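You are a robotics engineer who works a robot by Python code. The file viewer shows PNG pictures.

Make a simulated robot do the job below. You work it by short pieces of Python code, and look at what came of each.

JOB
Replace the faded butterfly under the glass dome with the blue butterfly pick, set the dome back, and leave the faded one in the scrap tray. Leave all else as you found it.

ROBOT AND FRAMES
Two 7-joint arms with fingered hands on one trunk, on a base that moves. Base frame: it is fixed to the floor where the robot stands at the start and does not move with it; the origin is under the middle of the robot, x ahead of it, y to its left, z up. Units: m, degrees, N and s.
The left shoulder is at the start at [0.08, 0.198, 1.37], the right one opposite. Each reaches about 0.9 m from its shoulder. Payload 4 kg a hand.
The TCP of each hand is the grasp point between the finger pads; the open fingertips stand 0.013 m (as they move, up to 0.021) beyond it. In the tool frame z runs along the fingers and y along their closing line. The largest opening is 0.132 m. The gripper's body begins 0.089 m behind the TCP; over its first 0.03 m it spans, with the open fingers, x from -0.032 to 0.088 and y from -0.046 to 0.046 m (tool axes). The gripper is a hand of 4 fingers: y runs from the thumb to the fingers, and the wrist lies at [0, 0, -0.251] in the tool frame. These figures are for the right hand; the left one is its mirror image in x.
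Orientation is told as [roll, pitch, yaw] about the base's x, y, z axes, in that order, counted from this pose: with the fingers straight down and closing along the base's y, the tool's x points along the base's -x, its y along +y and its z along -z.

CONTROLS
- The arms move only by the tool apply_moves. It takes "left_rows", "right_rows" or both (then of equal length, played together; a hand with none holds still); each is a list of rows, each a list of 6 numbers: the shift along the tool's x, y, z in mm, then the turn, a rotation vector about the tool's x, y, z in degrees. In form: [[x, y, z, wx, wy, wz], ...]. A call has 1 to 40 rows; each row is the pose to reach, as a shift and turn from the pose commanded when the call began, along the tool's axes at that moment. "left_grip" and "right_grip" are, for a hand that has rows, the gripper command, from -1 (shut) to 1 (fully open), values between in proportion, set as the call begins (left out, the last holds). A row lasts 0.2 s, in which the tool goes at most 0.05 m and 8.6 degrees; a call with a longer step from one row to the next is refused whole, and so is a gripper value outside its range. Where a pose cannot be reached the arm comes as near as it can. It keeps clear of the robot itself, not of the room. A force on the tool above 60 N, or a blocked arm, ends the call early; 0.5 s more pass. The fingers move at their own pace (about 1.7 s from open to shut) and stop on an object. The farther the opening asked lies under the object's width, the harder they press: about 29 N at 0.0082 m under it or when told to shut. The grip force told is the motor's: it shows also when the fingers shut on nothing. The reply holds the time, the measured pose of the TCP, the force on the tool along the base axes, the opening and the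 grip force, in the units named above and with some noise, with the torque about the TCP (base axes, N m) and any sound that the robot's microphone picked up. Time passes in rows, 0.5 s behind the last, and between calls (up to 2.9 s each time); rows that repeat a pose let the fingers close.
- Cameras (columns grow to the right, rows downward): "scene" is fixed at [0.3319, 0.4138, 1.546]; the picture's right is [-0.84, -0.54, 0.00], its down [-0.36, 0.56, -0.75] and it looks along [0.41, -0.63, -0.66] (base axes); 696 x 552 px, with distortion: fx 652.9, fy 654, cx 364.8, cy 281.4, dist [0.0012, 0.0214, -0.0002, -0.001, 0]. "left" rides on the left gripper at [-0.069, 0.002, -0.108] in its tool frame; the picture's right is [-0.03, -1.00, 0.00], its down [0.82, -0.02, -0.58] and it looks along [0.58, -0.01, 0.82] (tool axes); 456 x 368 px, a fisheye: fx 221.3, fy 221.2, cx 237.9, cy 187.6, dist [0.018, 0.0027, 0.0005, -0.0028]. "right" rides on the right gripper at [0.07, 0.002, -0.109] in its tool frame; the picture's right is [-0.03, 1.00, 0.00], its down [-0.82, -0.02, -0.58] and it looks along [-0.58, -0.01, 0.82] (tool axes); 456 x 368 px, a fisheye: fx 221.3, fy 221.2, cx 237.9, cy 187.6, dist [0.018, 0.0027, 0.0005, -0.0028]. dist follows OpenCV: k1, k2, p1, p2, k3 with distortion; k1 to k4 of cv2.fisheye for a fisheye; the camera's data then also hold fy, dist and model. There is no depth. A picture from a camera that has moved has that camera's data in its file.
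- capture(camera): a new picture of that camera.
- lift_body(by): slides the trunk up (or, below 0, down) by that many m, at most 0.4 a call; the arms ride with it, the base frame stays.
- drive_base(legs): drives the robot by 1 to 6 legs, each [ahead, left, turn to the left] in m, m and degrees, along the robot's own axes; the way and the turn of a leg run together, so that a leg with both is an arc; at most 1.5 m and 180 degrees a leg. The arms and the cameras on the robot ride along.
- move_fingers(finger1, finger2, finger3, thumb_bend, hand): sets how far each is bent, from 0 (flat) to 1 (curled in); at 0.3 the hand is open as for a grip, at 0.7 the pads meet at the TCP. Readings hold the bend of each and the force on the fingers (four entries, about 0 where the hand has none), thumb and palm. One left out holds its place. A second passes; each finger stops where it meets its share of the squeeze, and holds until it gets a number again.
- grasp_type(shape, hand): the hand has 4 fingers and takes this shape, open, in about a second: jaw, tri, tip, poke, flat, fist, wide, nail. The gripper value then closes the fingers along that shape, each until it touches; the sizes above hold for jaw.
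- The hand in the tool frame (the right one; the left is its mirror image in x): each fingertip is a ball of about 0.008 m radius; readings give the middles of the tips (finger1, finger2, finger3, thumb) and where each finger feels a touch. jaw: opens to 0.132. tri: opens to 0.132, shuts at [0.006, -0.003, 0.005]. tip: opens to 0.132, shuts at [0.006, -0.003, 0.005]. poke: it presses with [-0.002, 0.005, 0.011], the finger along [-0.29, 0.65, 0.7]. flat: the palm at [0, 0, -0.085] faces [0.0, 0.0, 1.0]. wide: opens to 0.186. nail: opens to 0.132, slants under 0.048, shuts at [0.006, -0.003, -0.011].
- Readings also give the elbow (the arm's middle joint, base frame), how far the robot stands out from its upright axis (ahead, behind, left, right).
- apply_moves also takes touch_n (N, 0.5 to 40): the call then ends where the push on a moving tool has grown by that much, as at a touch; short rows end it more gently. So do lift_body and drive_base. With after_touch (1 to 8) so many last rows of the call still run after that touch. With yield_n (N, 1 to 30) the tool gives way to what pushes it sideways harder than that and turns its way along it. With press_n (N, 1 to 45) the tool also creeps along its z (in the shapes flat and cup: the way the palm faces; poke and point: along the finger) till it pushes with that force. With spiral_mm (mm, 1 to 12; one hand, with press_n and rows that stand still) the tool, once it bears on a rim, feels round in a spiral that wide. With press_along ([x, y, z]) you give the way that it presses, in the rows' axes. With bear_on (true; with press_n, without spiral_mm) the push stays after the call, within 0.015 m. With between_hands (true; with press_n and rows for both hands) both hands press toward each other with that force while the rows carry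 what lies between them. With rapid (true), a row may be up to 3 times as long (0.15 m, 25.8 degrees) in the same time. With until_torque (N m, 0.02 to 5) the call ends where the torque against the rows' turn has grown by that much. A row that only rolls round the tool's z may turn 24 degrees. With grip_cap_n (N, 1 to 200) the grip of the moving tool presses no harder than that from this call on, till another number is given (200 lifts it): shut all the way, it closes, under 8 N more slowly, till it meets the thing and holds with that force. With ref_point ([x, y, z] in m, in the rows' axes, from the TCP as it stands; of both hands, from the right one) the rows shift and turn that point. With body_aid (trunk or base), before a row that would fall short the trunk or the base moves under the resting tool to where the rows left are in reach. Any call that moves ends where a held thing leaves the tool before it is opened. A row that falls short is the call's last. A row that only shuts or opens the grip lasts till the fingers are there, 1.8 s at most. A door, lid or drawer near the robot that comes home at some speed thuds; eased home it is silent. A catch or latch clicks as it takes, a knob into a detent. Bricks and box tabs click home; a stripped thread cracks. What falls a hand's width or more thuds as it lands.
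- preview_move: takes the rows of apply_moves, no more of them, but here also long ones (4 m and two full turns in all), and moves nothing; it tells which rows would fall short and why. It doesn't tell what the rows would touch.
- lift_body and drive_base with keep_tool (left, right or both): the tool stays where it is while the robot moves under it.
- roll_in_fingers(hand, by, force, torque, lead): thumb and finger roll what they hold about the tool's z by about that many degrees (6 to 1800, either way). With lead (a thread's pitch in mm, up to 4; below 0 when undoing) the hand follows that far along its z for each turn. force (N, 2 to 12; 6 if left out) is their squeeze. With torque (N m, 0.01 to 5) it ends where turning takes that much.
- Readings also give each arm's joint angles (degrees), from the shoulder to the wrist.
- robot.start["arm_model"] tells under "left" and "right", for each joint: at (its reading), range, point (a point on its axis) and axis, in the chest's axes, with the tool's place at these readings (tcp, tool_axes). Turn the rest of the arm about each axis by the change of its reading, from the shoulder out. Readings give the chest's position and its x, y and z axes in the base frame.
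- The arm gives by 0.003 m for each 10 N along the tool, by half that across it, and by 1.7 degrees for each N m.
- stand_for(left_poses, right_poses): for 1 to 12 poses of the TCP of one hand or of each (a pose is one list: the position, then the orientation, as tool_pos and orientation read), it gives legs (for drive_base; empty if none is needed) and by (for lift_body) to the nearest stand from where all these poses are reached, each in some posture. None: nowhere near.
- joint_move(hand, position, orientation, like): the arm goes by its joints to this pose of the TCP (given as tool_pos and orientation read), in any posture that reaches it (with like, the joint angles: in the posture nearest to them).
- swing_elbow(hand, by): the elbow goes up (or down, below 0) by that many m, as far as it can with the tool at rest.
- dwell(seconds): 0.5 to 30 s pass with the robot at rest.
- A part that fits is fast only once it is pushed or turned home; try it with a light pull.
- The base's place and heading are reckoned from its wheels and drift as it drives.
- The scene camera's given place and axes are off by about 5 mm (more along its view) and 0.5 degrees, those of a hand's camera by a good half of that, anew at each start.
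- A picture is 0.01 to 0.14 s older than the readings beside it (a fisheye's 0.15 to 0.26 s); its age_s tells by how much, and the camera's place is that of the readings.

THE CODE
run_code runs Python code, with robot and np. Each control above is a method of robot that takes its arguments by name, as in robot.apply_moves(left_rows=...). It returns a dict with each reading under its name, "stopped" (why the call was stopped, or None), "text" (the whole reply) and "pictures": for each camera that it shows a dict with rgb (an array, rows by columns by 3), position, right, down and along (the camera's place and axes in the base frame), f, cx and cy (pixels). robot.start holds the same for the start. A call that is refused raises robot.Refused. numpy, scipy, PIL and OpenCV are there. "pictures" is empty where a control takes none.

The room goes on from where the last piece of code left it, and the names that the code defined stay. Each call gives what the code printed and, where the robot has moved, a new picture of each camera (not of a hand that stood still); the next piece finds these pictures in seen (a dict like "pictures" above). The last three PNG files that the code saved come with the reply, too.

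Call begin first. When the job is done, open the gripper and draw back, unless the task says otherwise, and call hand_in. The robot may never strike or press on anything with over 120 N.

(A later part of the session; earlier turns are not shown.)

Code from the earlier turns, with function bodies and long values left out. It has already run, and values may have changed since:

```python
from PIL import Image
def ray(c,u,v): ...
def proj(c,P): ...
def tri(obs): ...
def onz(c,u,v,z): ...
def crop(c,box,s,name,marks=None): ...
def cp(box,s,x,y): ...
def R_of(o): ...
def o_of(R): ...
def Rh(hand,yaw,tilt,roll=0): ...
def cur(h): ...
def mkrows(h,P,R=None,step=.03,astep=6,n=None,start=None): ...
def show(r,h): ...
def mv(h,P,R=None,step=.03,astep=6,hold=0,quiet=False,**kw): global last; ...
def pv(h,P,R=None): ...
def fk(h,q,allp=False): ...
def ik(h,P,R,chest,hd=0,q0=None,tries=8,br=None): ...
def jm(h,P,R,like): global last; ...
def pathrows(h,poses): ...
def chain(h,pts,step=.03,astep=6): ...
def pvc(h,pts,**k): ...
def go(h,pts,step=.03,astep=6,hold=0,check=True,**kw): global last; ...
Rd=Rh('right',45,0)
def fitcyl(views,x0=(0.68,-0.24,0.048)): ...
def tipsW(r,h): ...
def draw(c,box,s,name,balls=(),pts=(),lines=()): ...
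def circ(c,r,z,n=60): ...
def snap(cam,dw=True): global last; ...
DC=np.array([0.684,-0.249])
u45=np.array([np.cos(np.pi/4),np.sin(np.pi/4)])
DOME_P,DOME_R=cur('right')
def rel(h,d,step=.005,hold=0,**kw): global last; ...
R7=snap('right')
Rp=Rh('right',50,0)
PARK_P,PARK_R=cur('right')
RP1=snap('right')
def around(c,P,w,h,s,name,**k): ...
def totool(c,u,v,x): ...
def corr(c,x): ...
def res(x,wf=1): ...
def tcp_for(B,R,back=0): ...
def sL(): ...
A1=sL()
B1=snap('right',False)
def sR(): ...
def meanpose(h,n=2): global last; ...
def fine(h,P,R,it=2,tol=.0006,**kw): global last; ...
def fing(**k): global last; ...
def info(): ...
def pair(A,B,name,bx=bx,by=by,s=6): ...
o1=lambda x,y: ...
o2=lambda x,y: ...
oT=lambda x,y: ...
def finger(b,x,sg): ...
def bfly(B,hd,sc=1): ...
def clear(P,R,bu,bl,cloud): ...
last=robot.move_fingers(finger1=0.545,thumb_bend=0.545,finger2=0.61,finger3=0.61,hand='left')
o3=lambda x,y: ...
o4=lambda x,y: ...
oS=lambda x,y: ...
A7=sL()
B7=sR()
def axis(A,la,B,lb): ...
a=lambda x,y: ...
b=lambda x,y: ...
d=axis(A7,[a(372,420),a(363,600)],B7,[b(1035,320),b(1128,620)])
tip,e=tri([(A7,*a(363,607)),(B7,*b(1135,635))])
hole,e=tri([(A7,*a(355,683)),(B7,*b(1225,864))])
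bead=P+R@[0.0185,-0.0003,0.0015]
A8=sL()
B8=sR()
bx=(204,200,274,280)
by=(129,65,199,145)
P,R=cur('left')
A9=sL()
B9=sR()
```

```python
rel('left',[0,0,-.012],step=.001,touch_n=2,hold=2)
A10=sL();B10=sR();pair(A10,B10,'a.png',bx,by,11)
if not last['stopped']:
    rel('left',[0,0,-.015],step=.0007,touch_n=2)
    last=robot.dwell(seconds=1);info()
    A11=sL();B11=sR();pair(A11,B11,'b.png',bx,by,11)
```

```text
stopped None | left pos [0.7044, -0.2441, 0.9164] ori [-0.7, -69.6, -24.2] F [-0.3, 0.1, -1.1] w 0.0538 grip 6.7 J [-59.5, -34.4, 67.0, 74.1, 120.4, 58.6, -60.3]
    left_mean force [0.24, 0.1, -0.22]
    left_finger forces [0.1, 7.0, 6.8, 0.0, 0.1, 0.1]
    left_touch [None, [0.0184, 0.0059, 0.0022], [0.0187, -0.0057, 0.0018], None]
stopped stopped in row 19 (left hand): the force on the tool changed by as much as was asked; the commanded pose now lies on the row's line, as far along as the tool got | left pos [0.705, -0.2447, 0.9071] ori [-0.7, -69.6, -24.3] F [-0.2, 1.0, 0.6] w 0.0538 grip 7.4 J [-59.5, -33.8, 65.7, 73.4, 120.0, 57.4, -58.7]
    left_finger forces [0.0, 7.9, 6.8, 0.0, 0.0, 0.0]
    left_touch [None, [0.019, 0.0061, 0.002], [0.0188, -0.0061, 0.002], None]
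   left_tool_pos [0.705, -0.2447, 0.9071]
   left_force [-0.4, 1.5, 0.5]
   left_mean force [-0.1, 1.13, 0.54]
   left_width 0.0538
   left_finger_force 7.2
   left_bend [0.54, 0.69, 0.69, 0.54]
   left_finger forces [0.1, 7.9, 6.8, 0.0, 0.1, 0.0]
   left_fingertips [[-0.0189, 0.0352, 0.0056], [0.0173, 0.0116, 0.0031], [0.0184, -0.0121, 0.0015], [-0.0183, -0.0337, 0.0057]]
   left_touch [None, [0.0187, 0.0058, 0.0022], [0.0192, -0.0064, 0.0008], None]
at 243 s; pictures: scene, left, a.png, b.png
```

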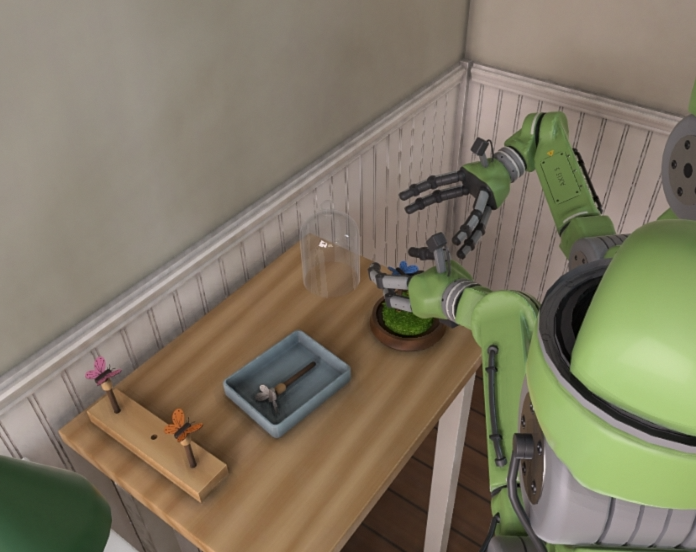

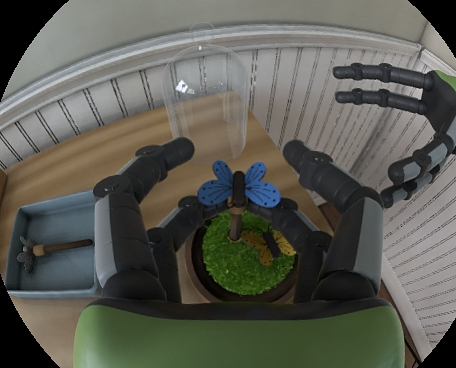

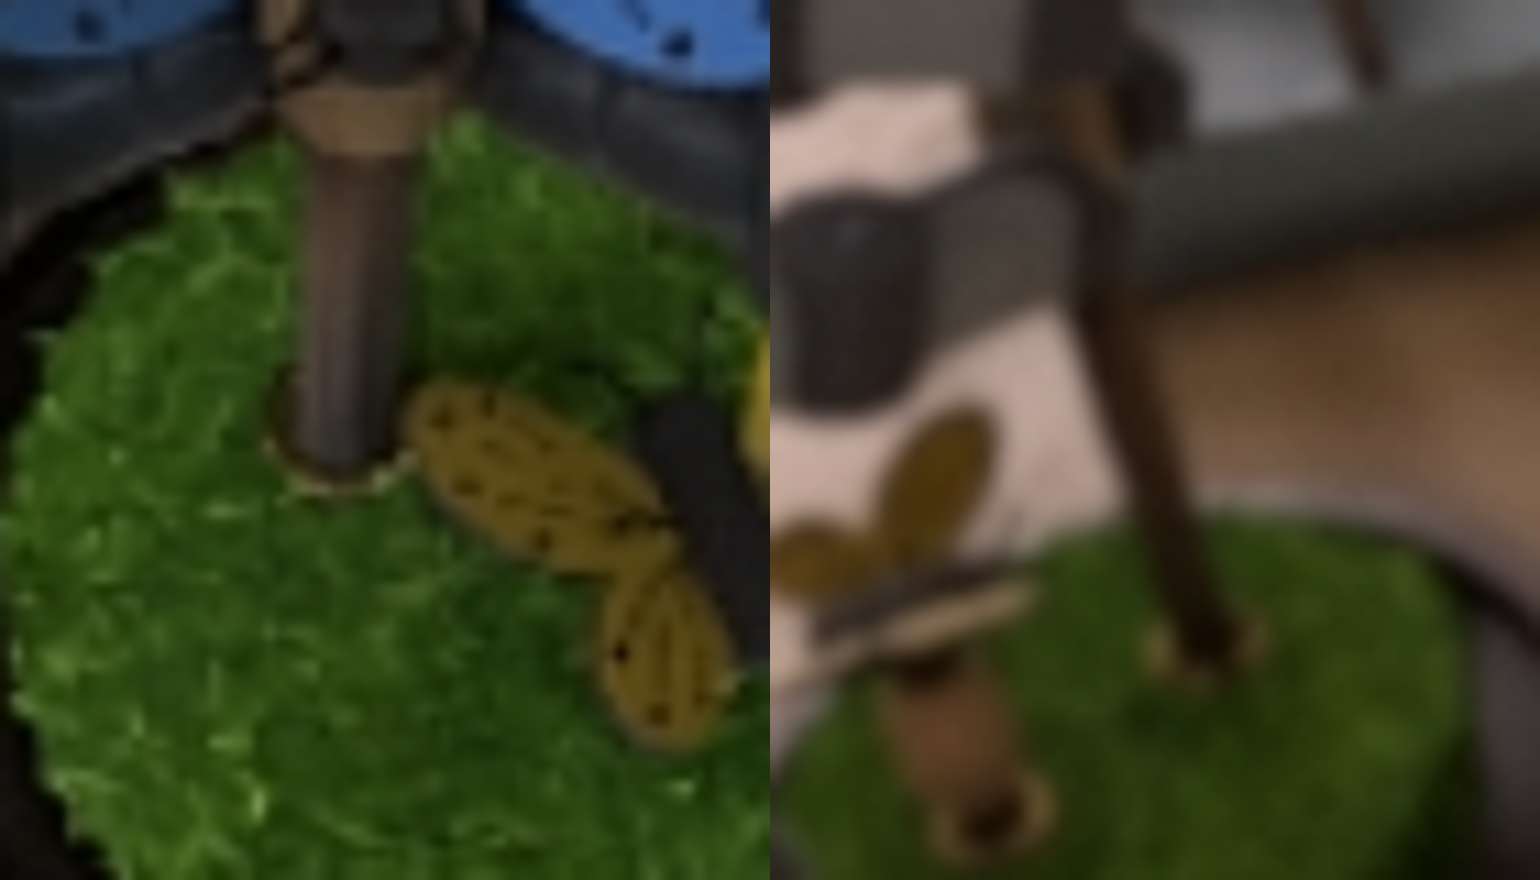

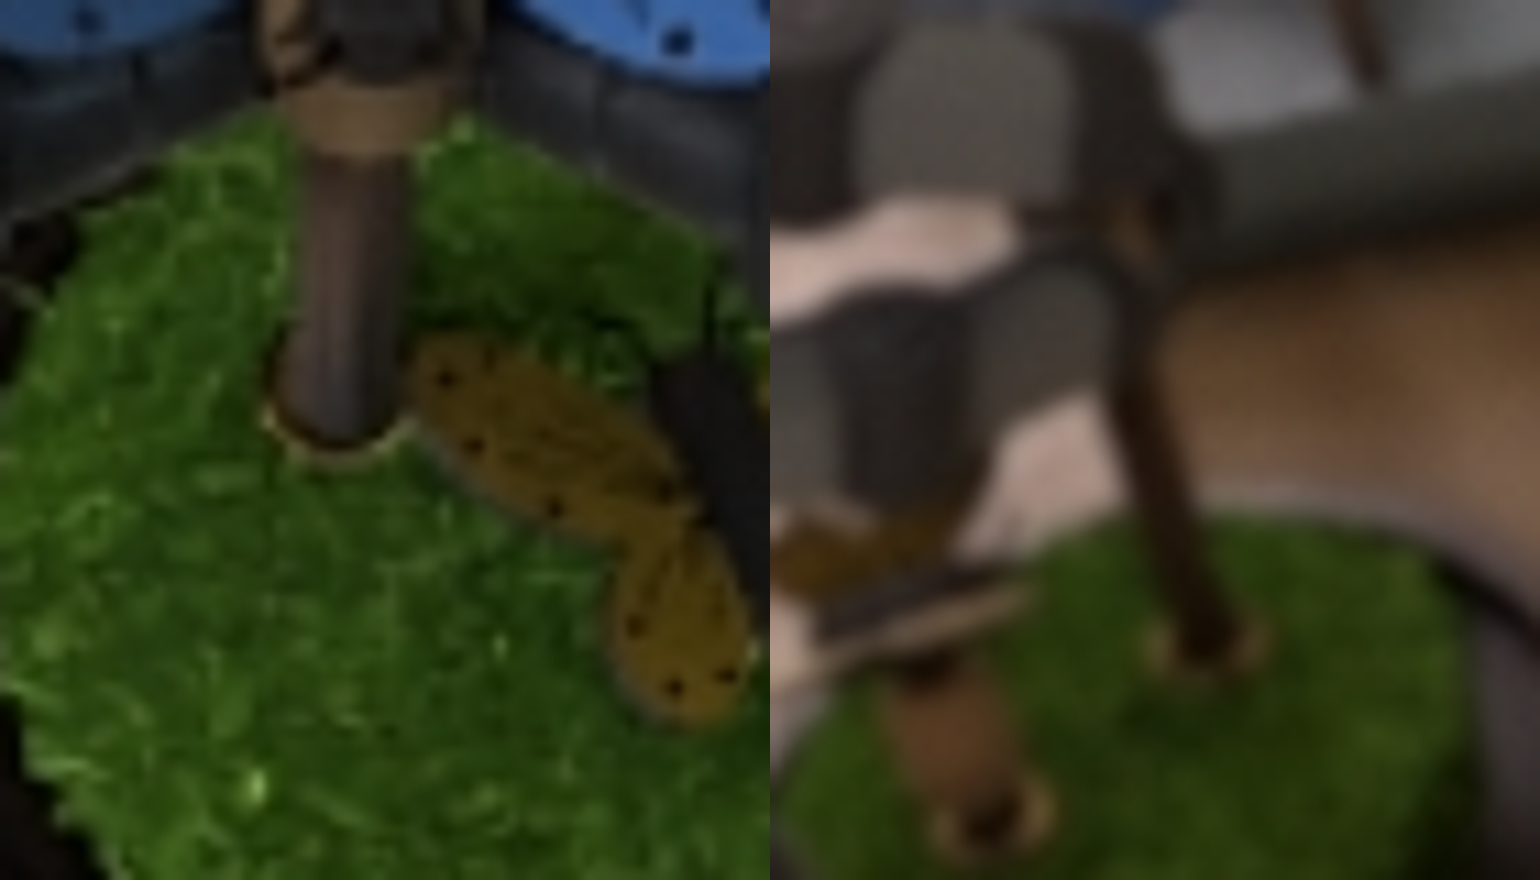

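```python
P,R=cur('left');rel('left',R@[0,.0004,0]+[0,0,-.003],step=.0004,touch_n=3)
last=robot.dwell(seconds=1);info()
fing(finger2=0.66,finger3=0.66)
fing(finger2=0.60,finger3=0.60)
A12=sL();B12=sR();bx=(184,145,294,275);by=(104,25,204,155);pair(A12,B12,'a.png',bx,by,7)
```

```text
stopped stopped in row 4 (left hand): the force on the tool changed by as much as was asked; the commanded pose now lies on the row's line, as far along as the tool got | left pos [0.7053, -0.2449, 0.9061] ori [-0.6, -69.8, -24.3] F [-0.2, 0.6, 0.5] w 0.0538 grip 7.6 J [-59.3, -33.9, 65.7, 73.5, 120.2, 57.3, -58.8]
    left_finger forces [0.0, 7.6, 7.2, 0.0, 0.0, 0.0]
    left_touch [None, [0.0191, 0.0054, 0.0019], [0.0189, -0.0061, 0.001], None]
   left_tool_pos [0.7052, -0.2446, 0.906]
   left_force [-0.2, -0.8, 2.0]
   left_mean force [-0.26, -0.13, 1.04]
   left_width 0.0538
   left_finger_force 7.6
   left_bend [0.54, 0.69, 0.69, 0.54]
   left_finger forces [0.0, 7.3, 7.7, 0.1, 0.0, 0.0]
   left_fingertips [[-0.0189, 0.0352, 0.0056], [0.0173, 0.0116, 0.0031], [0.0184, -0.0121, 0.0015], [-0.0183, -0.0337, 0.0057]]
   left_touch [None, [0.0187, 0.0063, 0.0015], [0.0198, -0.006, 0.0014], None]
   left_tool_pos [0.7065, -0.2428, 0.9063]
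   left_force [-0.4, -0.9, 0.5]
   left_mean force [-0.05, -0.18, 0.44]
   left_width 0.0538
   left_finger_force 0.0
   left_bend [0.54, 0.66, 0.66, 0.54]
   left_finger forces [0.1, 0.0, 0.0, 0.0, 0.0, 0.0]
   left_fingertips [[-0.0189, 0.0352, 0.0056], [0.0173, 0.015, 0.0043], [0.0182, -0.0157, 0.0051], [-0.0183, -0.0337, 0.0057]]
   left_tool_pos [0.7065, -0.2428, 0.9063]
   left_force [0.4, -0.1, 0.4]
   left_mean force [-0.2, -0.07, 0.14]
   left_width 0.0538
   left_finger_force 0.0
   left_bend [0.54, 0.6, 0.6, 0.54]
   left_finger forces [0.0, 0.0, 0.0, 0.1, 0.1, 0.0]
   left_fingertips [[-0.0189, 0.0352, 0.0056], [0.018, 0.0238, 0.0053], [0.0182, -0.024, 0.0051], [-0.0183, -0.0337, 0.0057]]
at 248 s; pictures: scene, a.png
```

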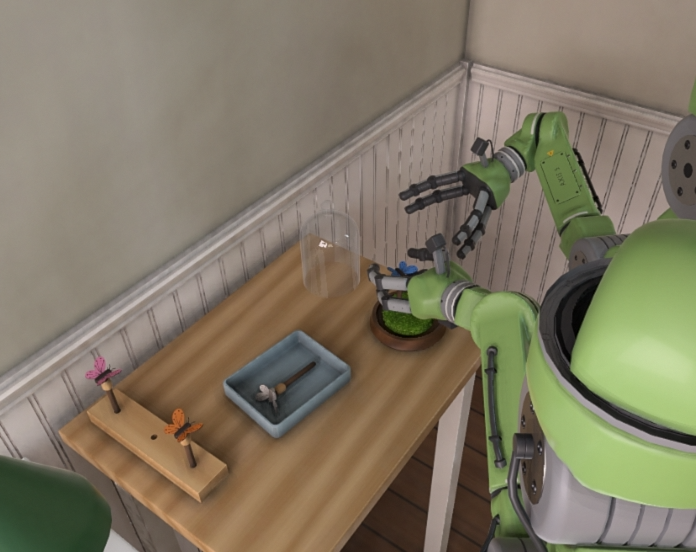

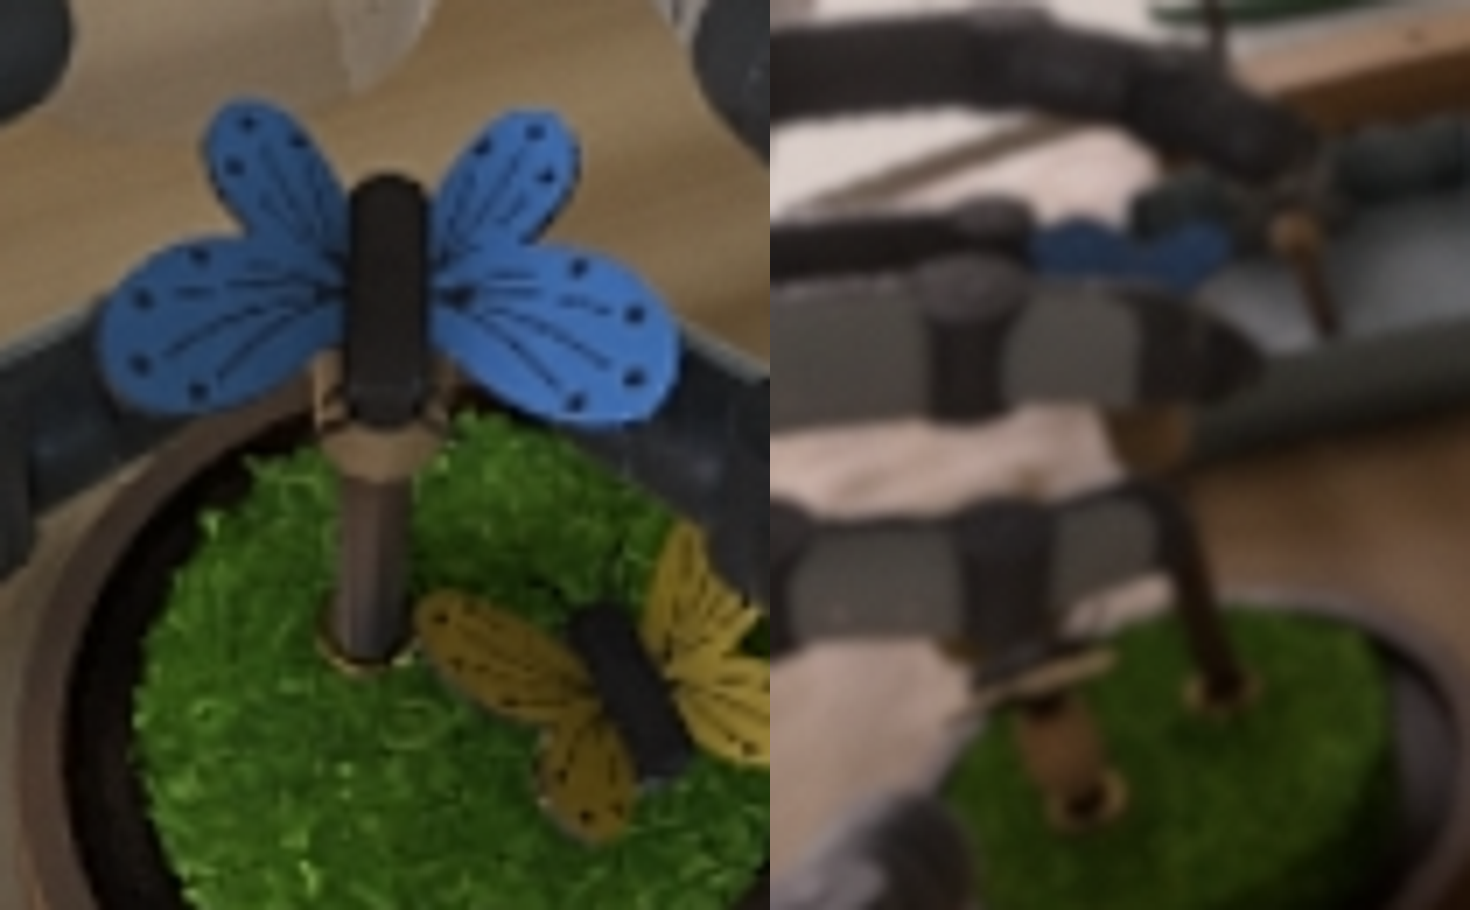

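```python
fing(finger1=0.42,thumb_bend=0.42)
f=np.array([np.cos(np.radians(-24.3)),np.sin(np.radians(-24.3)),0])
rel('left',-0.03*f+[0,0,.004],step=.003)
rel('left',-0.03*f+[0,0,.02],step=.005)
A13=sL();B13=sR()
q=proj(A13,[.69,-.245,.875]);bx=(int(q[0])-55,int(q[1])-60,int(q[0])+55,int(q[1])+70);pair(A13,B13,'a.png',bx,by,7);print(bx)
pair(B1,B13,'b.png',by,by,7)
```

```text
left_tool_pos [0.7065, -0.2428, 0.9063]
   left_force [0.0, -0.3, -1.0]
   left_mean force [-0.01, -0.05, 0.17]
   left_width 0.0928
   left_finger_force 0.0
   left_bend [0.42, 0.6, 0.6, 0.44]
   left_finger forces [0.0, 0.1, 0.0, 0.0, 0.0, 0.1]
   left_fingertips [[-0.0172, 0.0533, 0.0046], [0.018, 0.0238, 0.0053], [0.0182, -0.024, 0.0051], [-0.0178, -0.0541, 0.0053]]
stopped None | left pos [0.6778, -0.2309, 0.9119] ori [-0.8, -69.6, -24.1] F [0.0, -0.1, 0.0] w 0.0931 grip 0.0 J [-62.4, -39.8, 66.8, 78.9, 117.0, 60.4, -57.6]
    left_finger forces [0.0, 0.0, 0.1, 0.1, 0.0, 0.0]
stopped None | left pos [0.651, -0.2196, 0.9314] ori [-0.7, -69.6, -24.3] F [-0.8, 1.0, 0.2] w 0.0931 grip 0.1 J [-66.4, -45.4, 69.3, 84.7, 113.7, 65.9, -58.7]
    left_finger forces [0.0, 0.0, 0.0, 0.0, 0.0, 0.1]
(187, 115, 297, 245)
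at 254 s; pictures: scene, left, a.png, b.png
```

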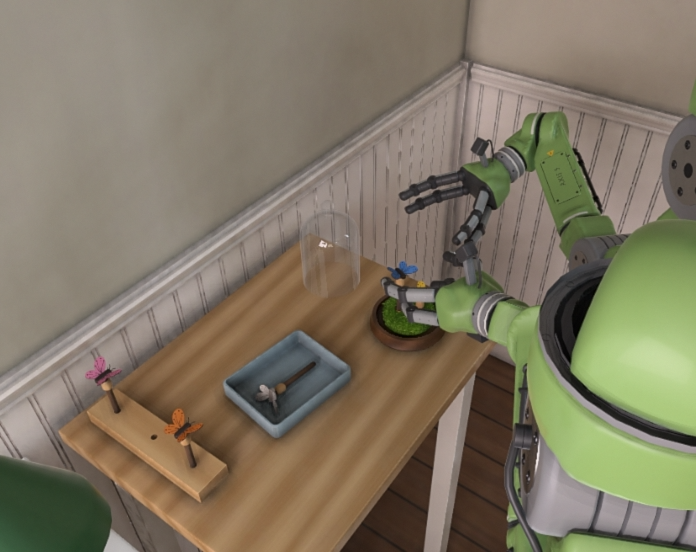

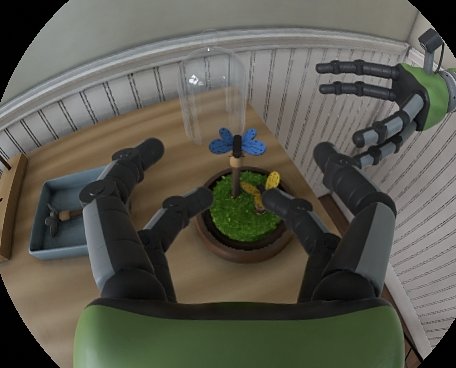

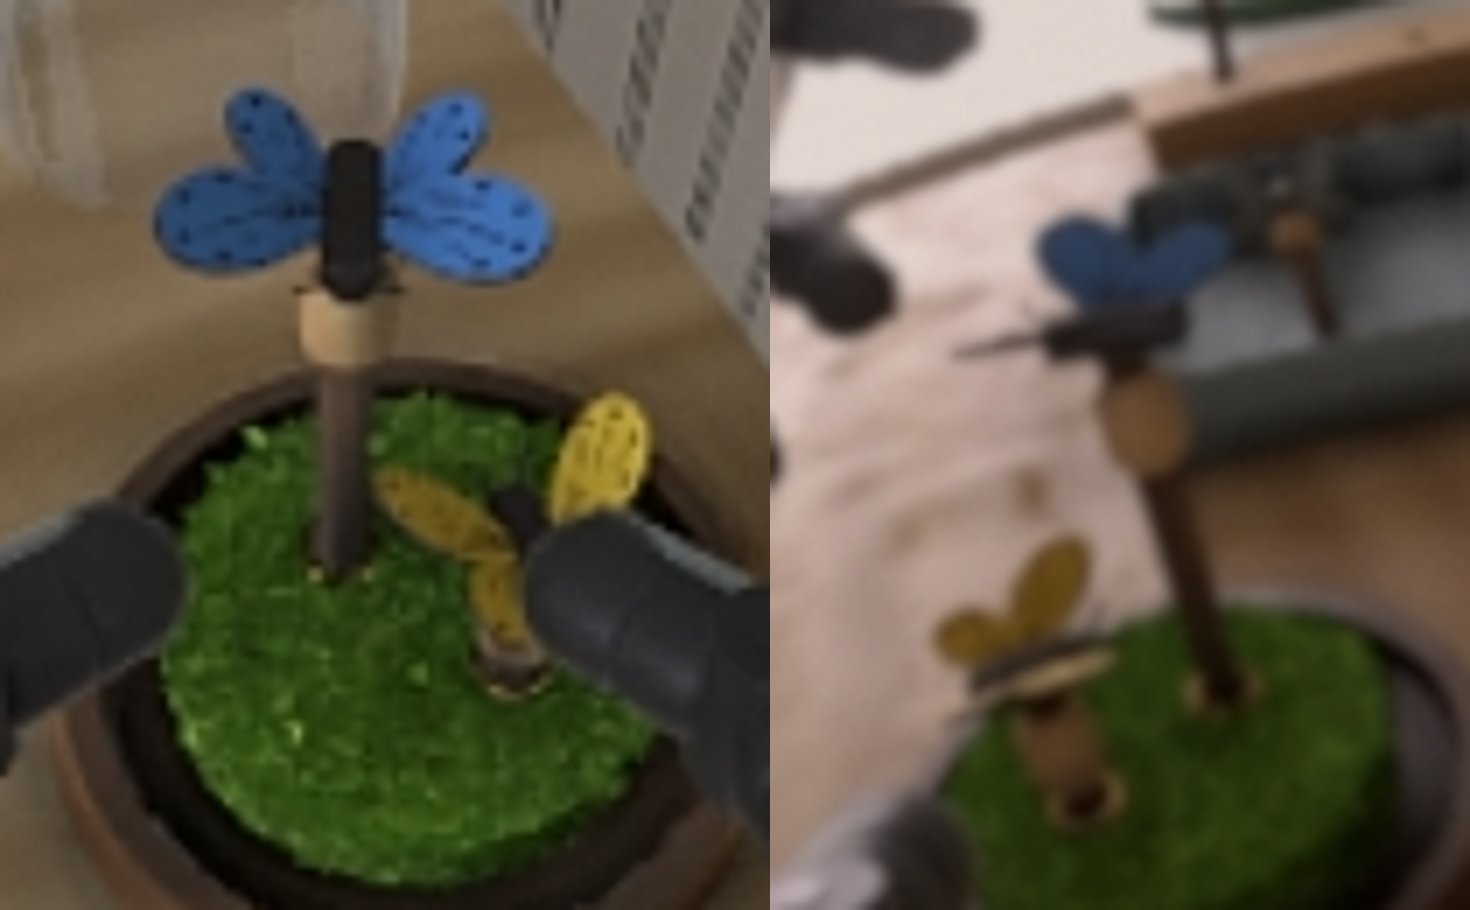

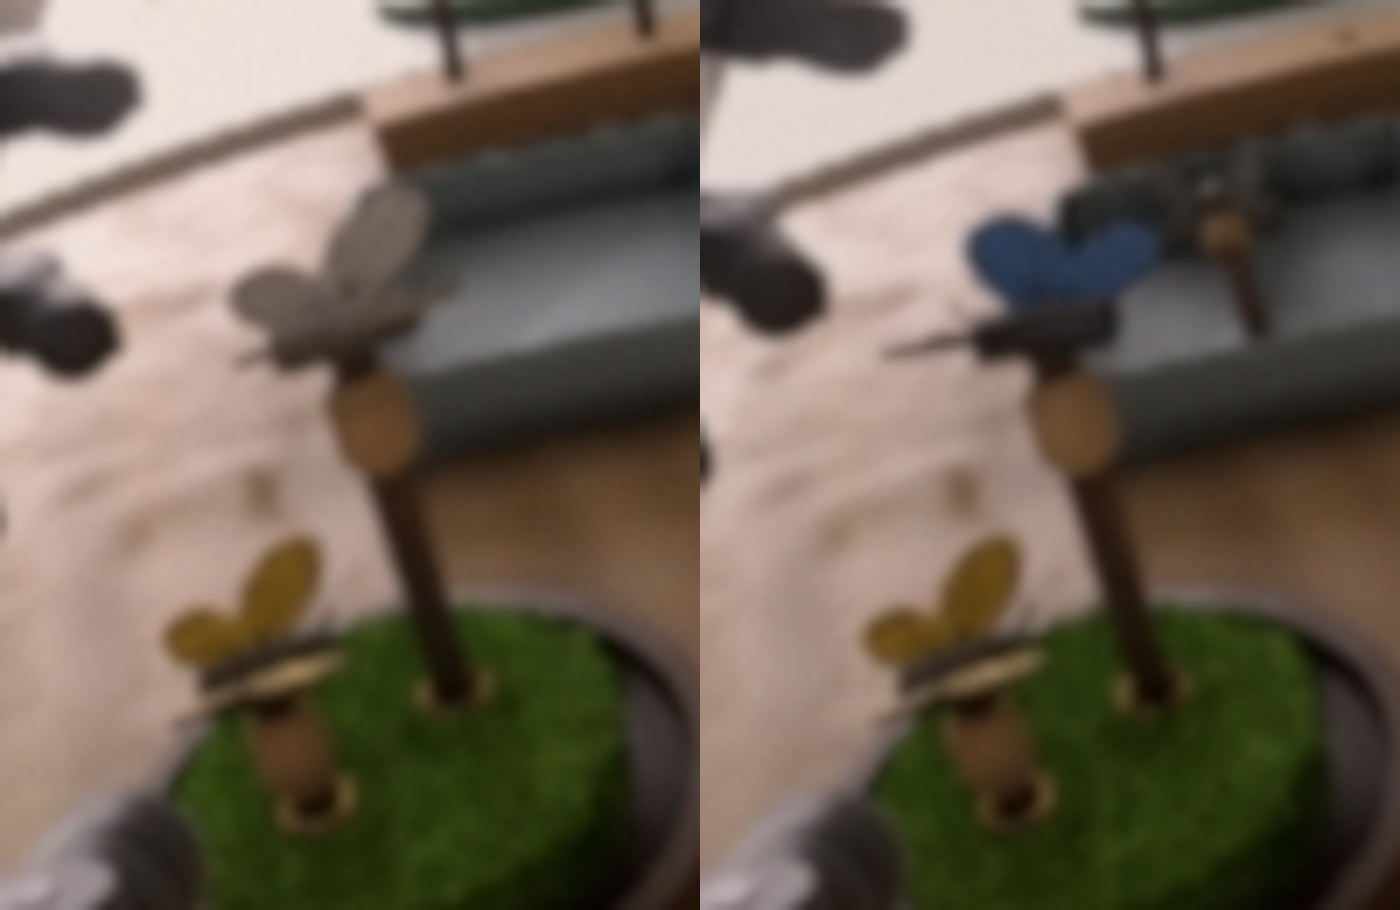

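```python
rel('left',[-.005,0.02,.05],step=.01)
last=robot.apply_moves(left_rows=[[0]*6]*2,left_grip=1)
camT=A13['tR'].T@(A13['position']-A13['tp']);axT={k:A13['tR'].T@A13[k] for k in ('right','down','along')}
def fake(P,R):
    c=dict(A13);c['position']=np.array(P)+R@camT
    for k in axT:c[k]=R@axT[k]
    return c
for P,y,t in [([0.69,-0.10,0.95],-45,20),([0.67,-0.10,0.93],-45,35),([0.66,-0.09,0.93],-50,25),([0.65,-0.09,0.92],-50,35)]:
    R=Rh('left',y,t);c=fake(P,R);print(P,y,t,proj(c,[.684,-.25,.82]),proj(c,[.684,-.25,.92]));pvc('left',[(P,R)])
up=np.array([np.cos(np.radians(50)),np.sin(np.radians(50)),0])
pvc('right',[([.76,-.40,.95],Rp),(PARK_P-0.08*up+[0,0,.08],Rp),(PARK_P,Rp),(PARK_P+[0,0,.18],Rp),(DOME_P+[0,0,.16],Rd),(DOME_P,Rd),(DOME_P-0.09*np.r_[u45,0]+[0,0,.02],Rd)],step=.045,astep=8)
```

```text
stopped None | left pos [0.645, -0.1981, 0.9801] ori [-0.8, -69.5, -24.1] F [0.3, 0.2, -0.7] w 0.0931 grip 0.1 J [-65.6, -51.4, 75.5, 91.5, 115.9, 71.2, -67.0]
    left_finger forces [0.0, 0.0, 0.0, 0.0, 0.0, 0.0]
[0.69, -0.1, 0.95] -45 20 [312.6417 178.428 ] [337.2998 123.945 ]
left hand would fall short: row 3, 4 (row 3: joint 5 at its end (1 is at the shoulder); short by 0.007 m and 1.0 degrees; another posture of the arm reaches the last pose; with body_aid the robot looks for a place from which the rows are in reach)
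[0.67, -0.1, 0.93] -45 35 [308.1056 131.0377] [335.9274  76.5514]
every row is in reach
[0.66, -0.09, 0.93] -50 25 [295.6275 138.6651] [314.8969  79.3939]
left hand would fall short: row 4, 5 (row 4: joint 5 at its end (1 is at the shoulder); short by 0.023 m and 5.0 degrees; another posture of the arm reaches the last pose; with body_aid the robot looks for a place from which the rows are in reach)
[0.65, -0.09, 0.92] -50 35 [293.7275 108.7845] [315.0245  48.9518]
left hand would fall short: row 4, 5 (row 4: joint 5 at its end (1 is at the shoulder); short by 0.006 m and 1.0 degrees; another posture of the arm reaches the last pose; with body_aid the robot looks for a place from which the rows are in reach)
every row is in reach
at 257 s; pictures: scene, left
```

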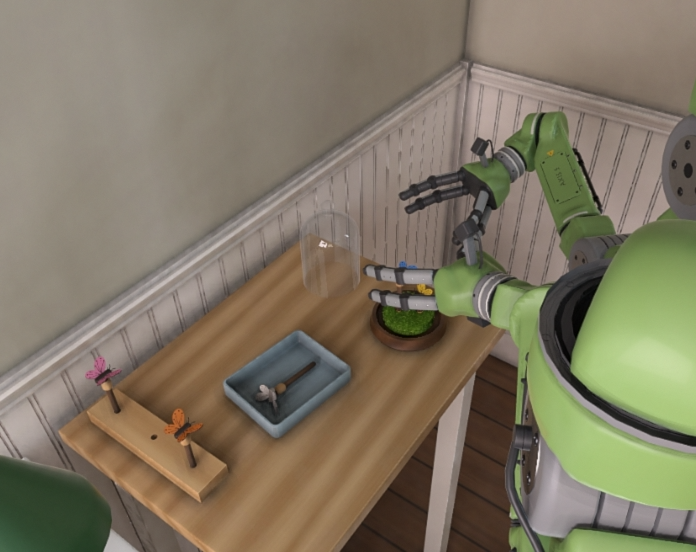

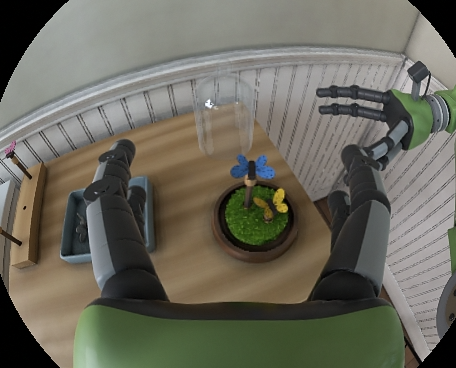

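```python
go('left',[([0.665,-0.11,0.98],Rh('left',-35,30)),([0.675,-0.085,0.925],Rh('left',-43,37))],step=.015,astep=4,grip=-0.8)
go('right',[([.745,-.40,.93],Rh('right',56,8)),(PARK_P-0.085*up+[0,0,.05],Rp)],step=.012,astep=4)
RP2=snap('right');LP=sL()
PC=PARK_P[:2]+0.003*up[:2]
L=[circ(PC,.0495,z) for z in (.802,.85,.895)]
draw(RP2,(140,40,340,280),4,'a.png',lines=L);draw(LP,(130,20,380,200),5,'b.png',lines=L+[circ(DC,.06,.802),circ(DC,.052,.824)])
```

```text
every row is in reach
stopped None | left pos [0.6741, -0.0856, 0.9268] ori [0.8, -53.3, -43.7] F [-0.4, -0.7, 0.7] w 0.0123 grip 0.1 J [-23.6, -38.3, 53.6, 118.3, 165.2, 98.7, -134.7]
every row is in reach
stopped None | right pos [0.8006, -0.3345, 0.9149] ori [-52.7, 89.9, 177.5] F [1.0, -0.2, 0.0] w 0.1314 grip 0.0 J [40.6, -5.6, 41.1, 65.1, 126.0, -110.7, 46.5]
at 264 s; pictures: scene, right, left, a.png, b.png
```

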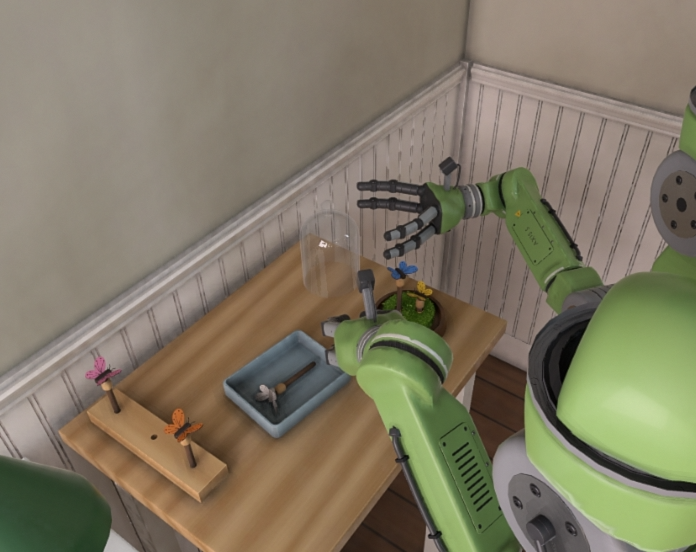

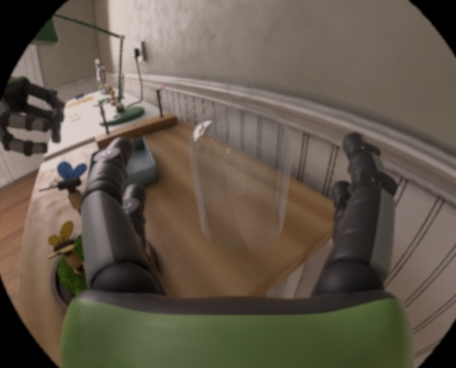

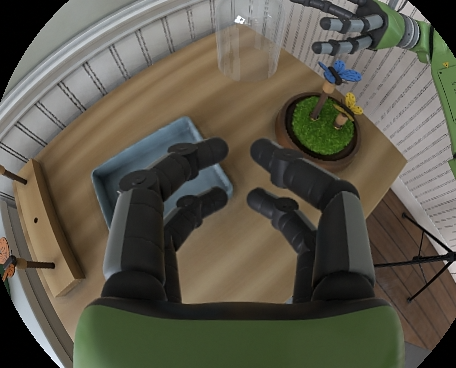

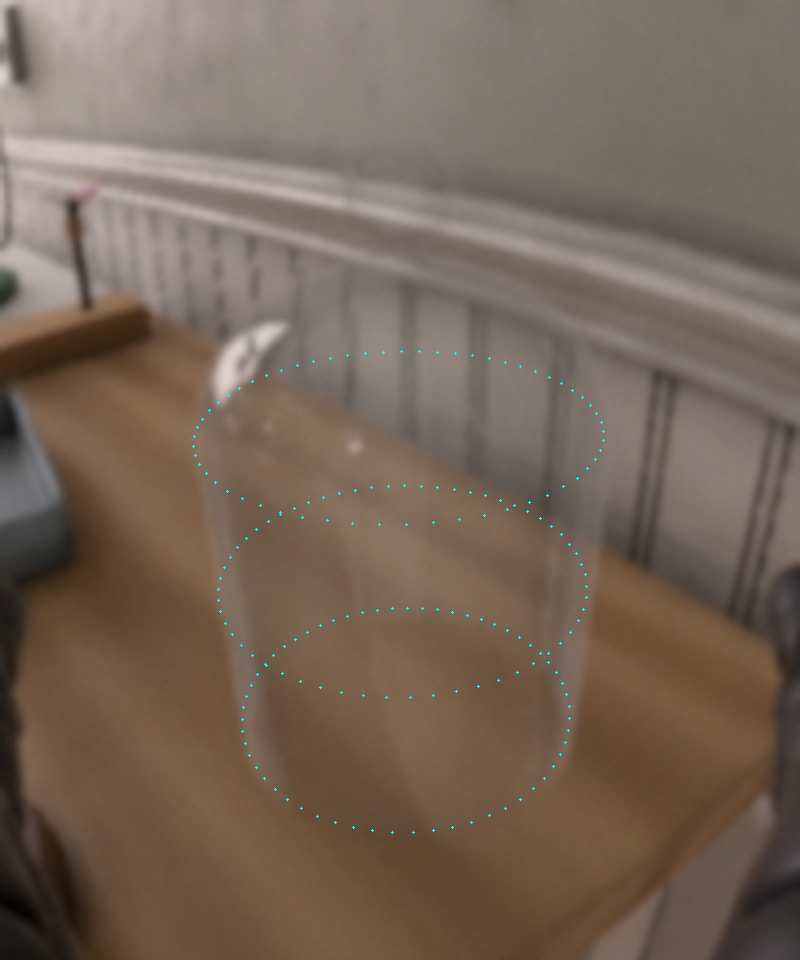

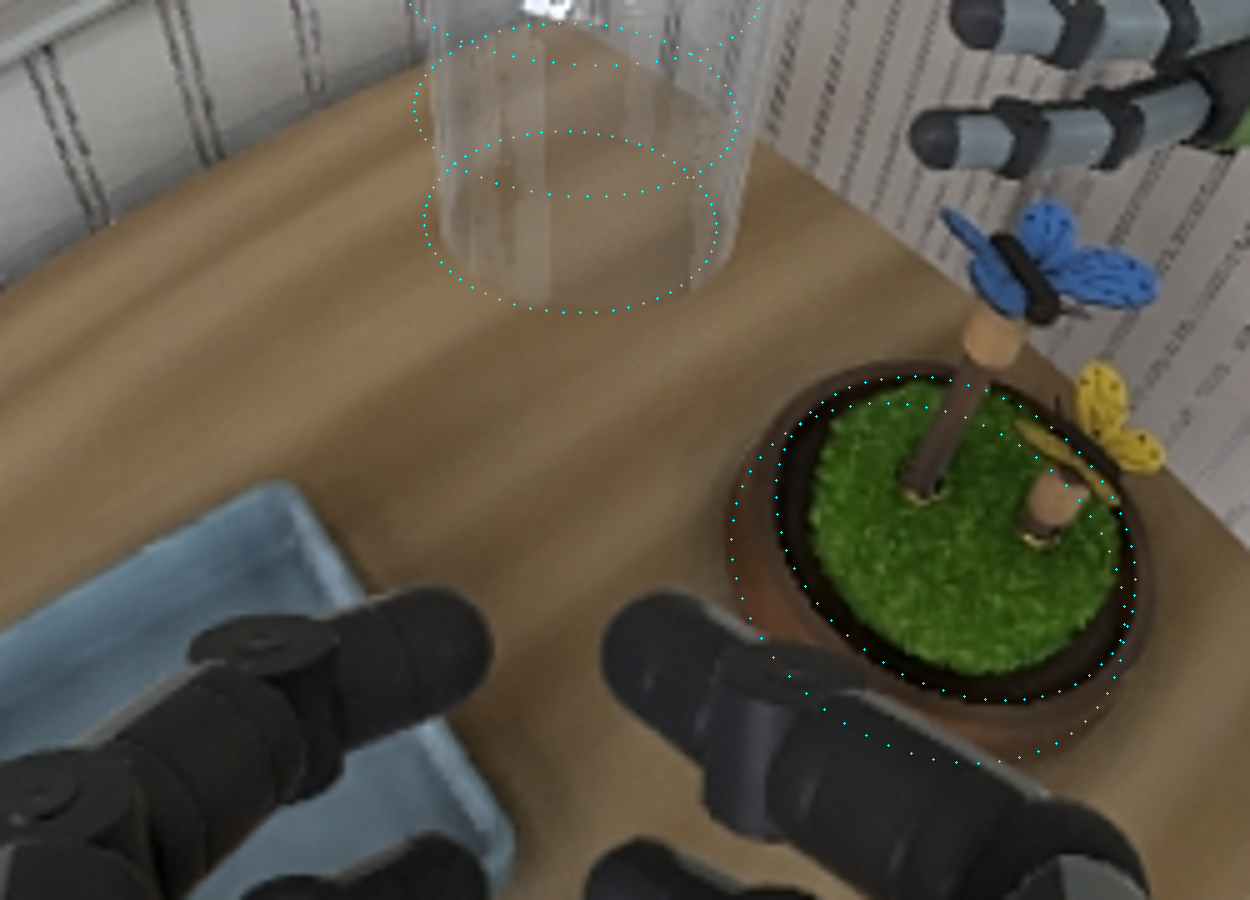

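```python
G2=PARK_P+[-.002,-.003,0]
go('right',[(G2-0.045*up+[0,0,.008],Rp),(G2,Rp)],step=.006,touch_n=4)
RP3=snap('right');LP=sL()
def stack(cs,box,s,name,enh=True):
    ims=[]
    for c in cs:
        a=np.array(Image.fromarray(c['rgb']).crop(box).resize((int((box[2]-box[0])*s),int((box[3]-box[1])*s)),Image.BICUBIC)).astype(float)
        if enh: a=(a-np.percentile(a,3))/(np.percentile(a,97)-np.percentile(a,3))*255
        ims.append(np.clip(a,0,255).astype('uint8'))
    Image.fromarray(np.hstack(ims)).save(name)
stack([RP1,RP3],(120,0,360,300),3,'a.png')
P,R=cur('right');PC=(P+R@[0,0,.003])[:2]
draw(LP,(170,0,380,120),6,'b.png',lines=[circ(PC,.0495,z) for z in (.802,.85)],balls=[(t,.008) for t in tipsW(last,'right')])
```

```text
every row is in reach
stopped None | right pos [0.8527, -0.2735, 0.8644] ori [-92.7, 89.8, 137.2] F [0.5, 0.6, -1.2] w 0.1314 grip 0.0 J [29.6, -1.6, 34.4, 59.8, 118.2, -95.0, 31.3]
at 270 s; pictures: scene, right, a.png, b.png
```

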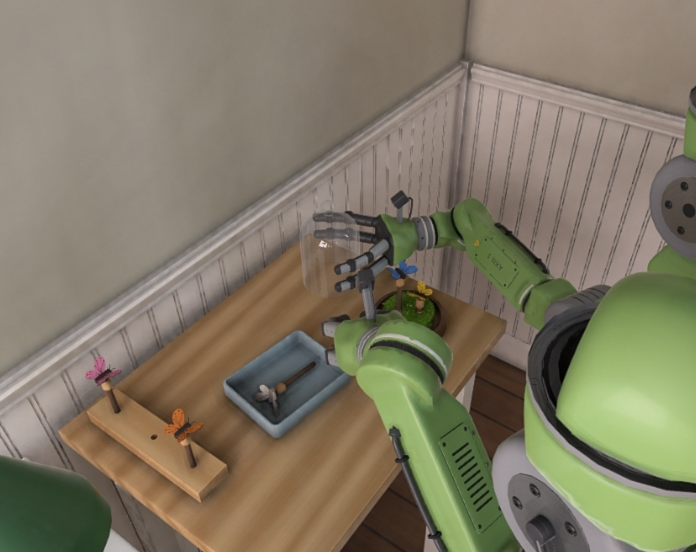

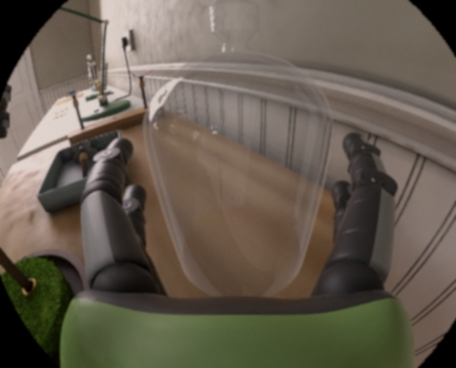

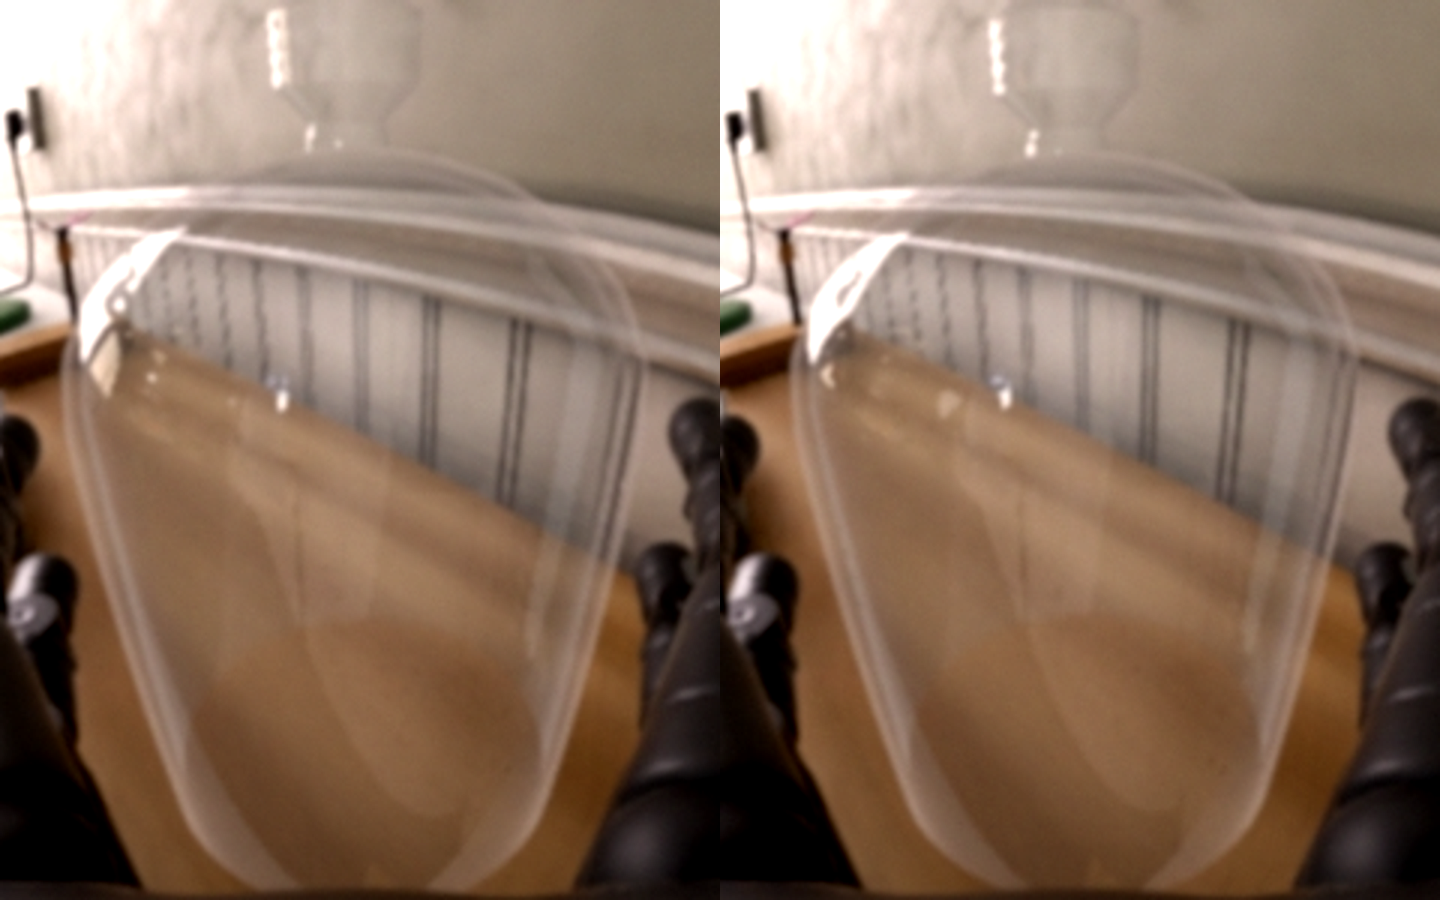

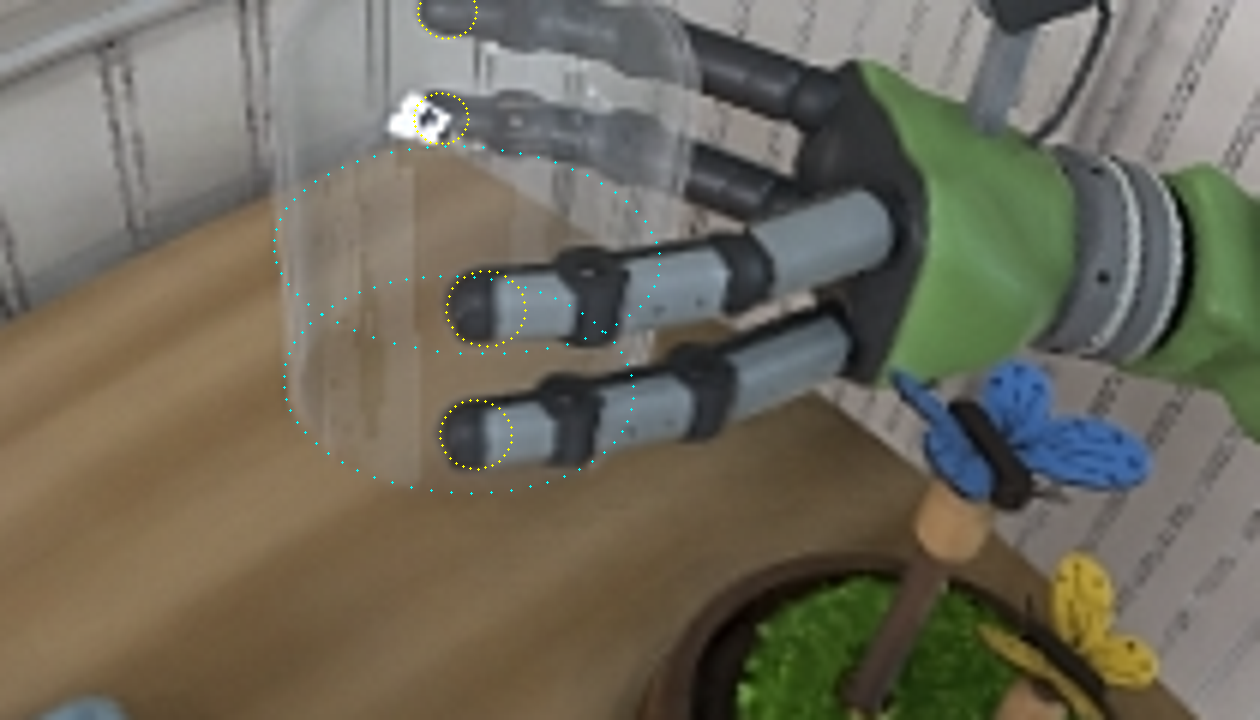

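```python
r=robot.apply_moves(right_rows=[[0]*6]*10,right_grip=-1,grip_cap_n=12);last=r;show(r,'right');print(r['right_touch'],r['right_finger forces'],r['right_mean force'])
RP4=snap('right');G2_P,G2_R=cur('right')
rel('right',[0,0,.025],step=.003,hold=3)
RP5=snap('right');stack([R7,RP5],(120,0,360,300),3,'a.png')
```

```text
stopped None | right pos [0.8531, -0.2731, 0.8644] ori [-92.8, 89.8, 136.9] F [0.6, 0.4, -1.2] w 0.0933 grip 12.0 J [29.5, -1.6, 34.4, 59.8, 118.1, -94.9, 31.3]
[[0.0188, 0.0505, 0.0041], [-0.0182, 0.0501, 0.004], [-0.0182, -0.0481, 0.0037], [0.0181, -0.0483, 0.002]] [10.4, 10.7, 10.2, 0.1, 10.4, 0.1] [0.36, 0.21, -0.08]
stopped None | right pos [0.854, -0.2715, 0.8891] ori [-75.8, 89.9, 154.0] F [0.4, -0.6, -1.9] w 0.0933 grip 12.1 J [29.5, -3.2, 37.3, 62.7, 117.3, -95.0, 35.5]
    right_mean force [-0.35, -0.11, -2.36]
    right_finger forces [10.3, 10.5, 10.3, 0.1, 10.4, 0.0]
    right_touch [[0.0177, 0.0504, 0.0036], [-0.0178, 0.0502, 0.0039], [-0.0186, -0.0497, 0.004], [0.0181, -0.0492, 0.0026]]
at 278 s; pictures: scene, right, a.png
```

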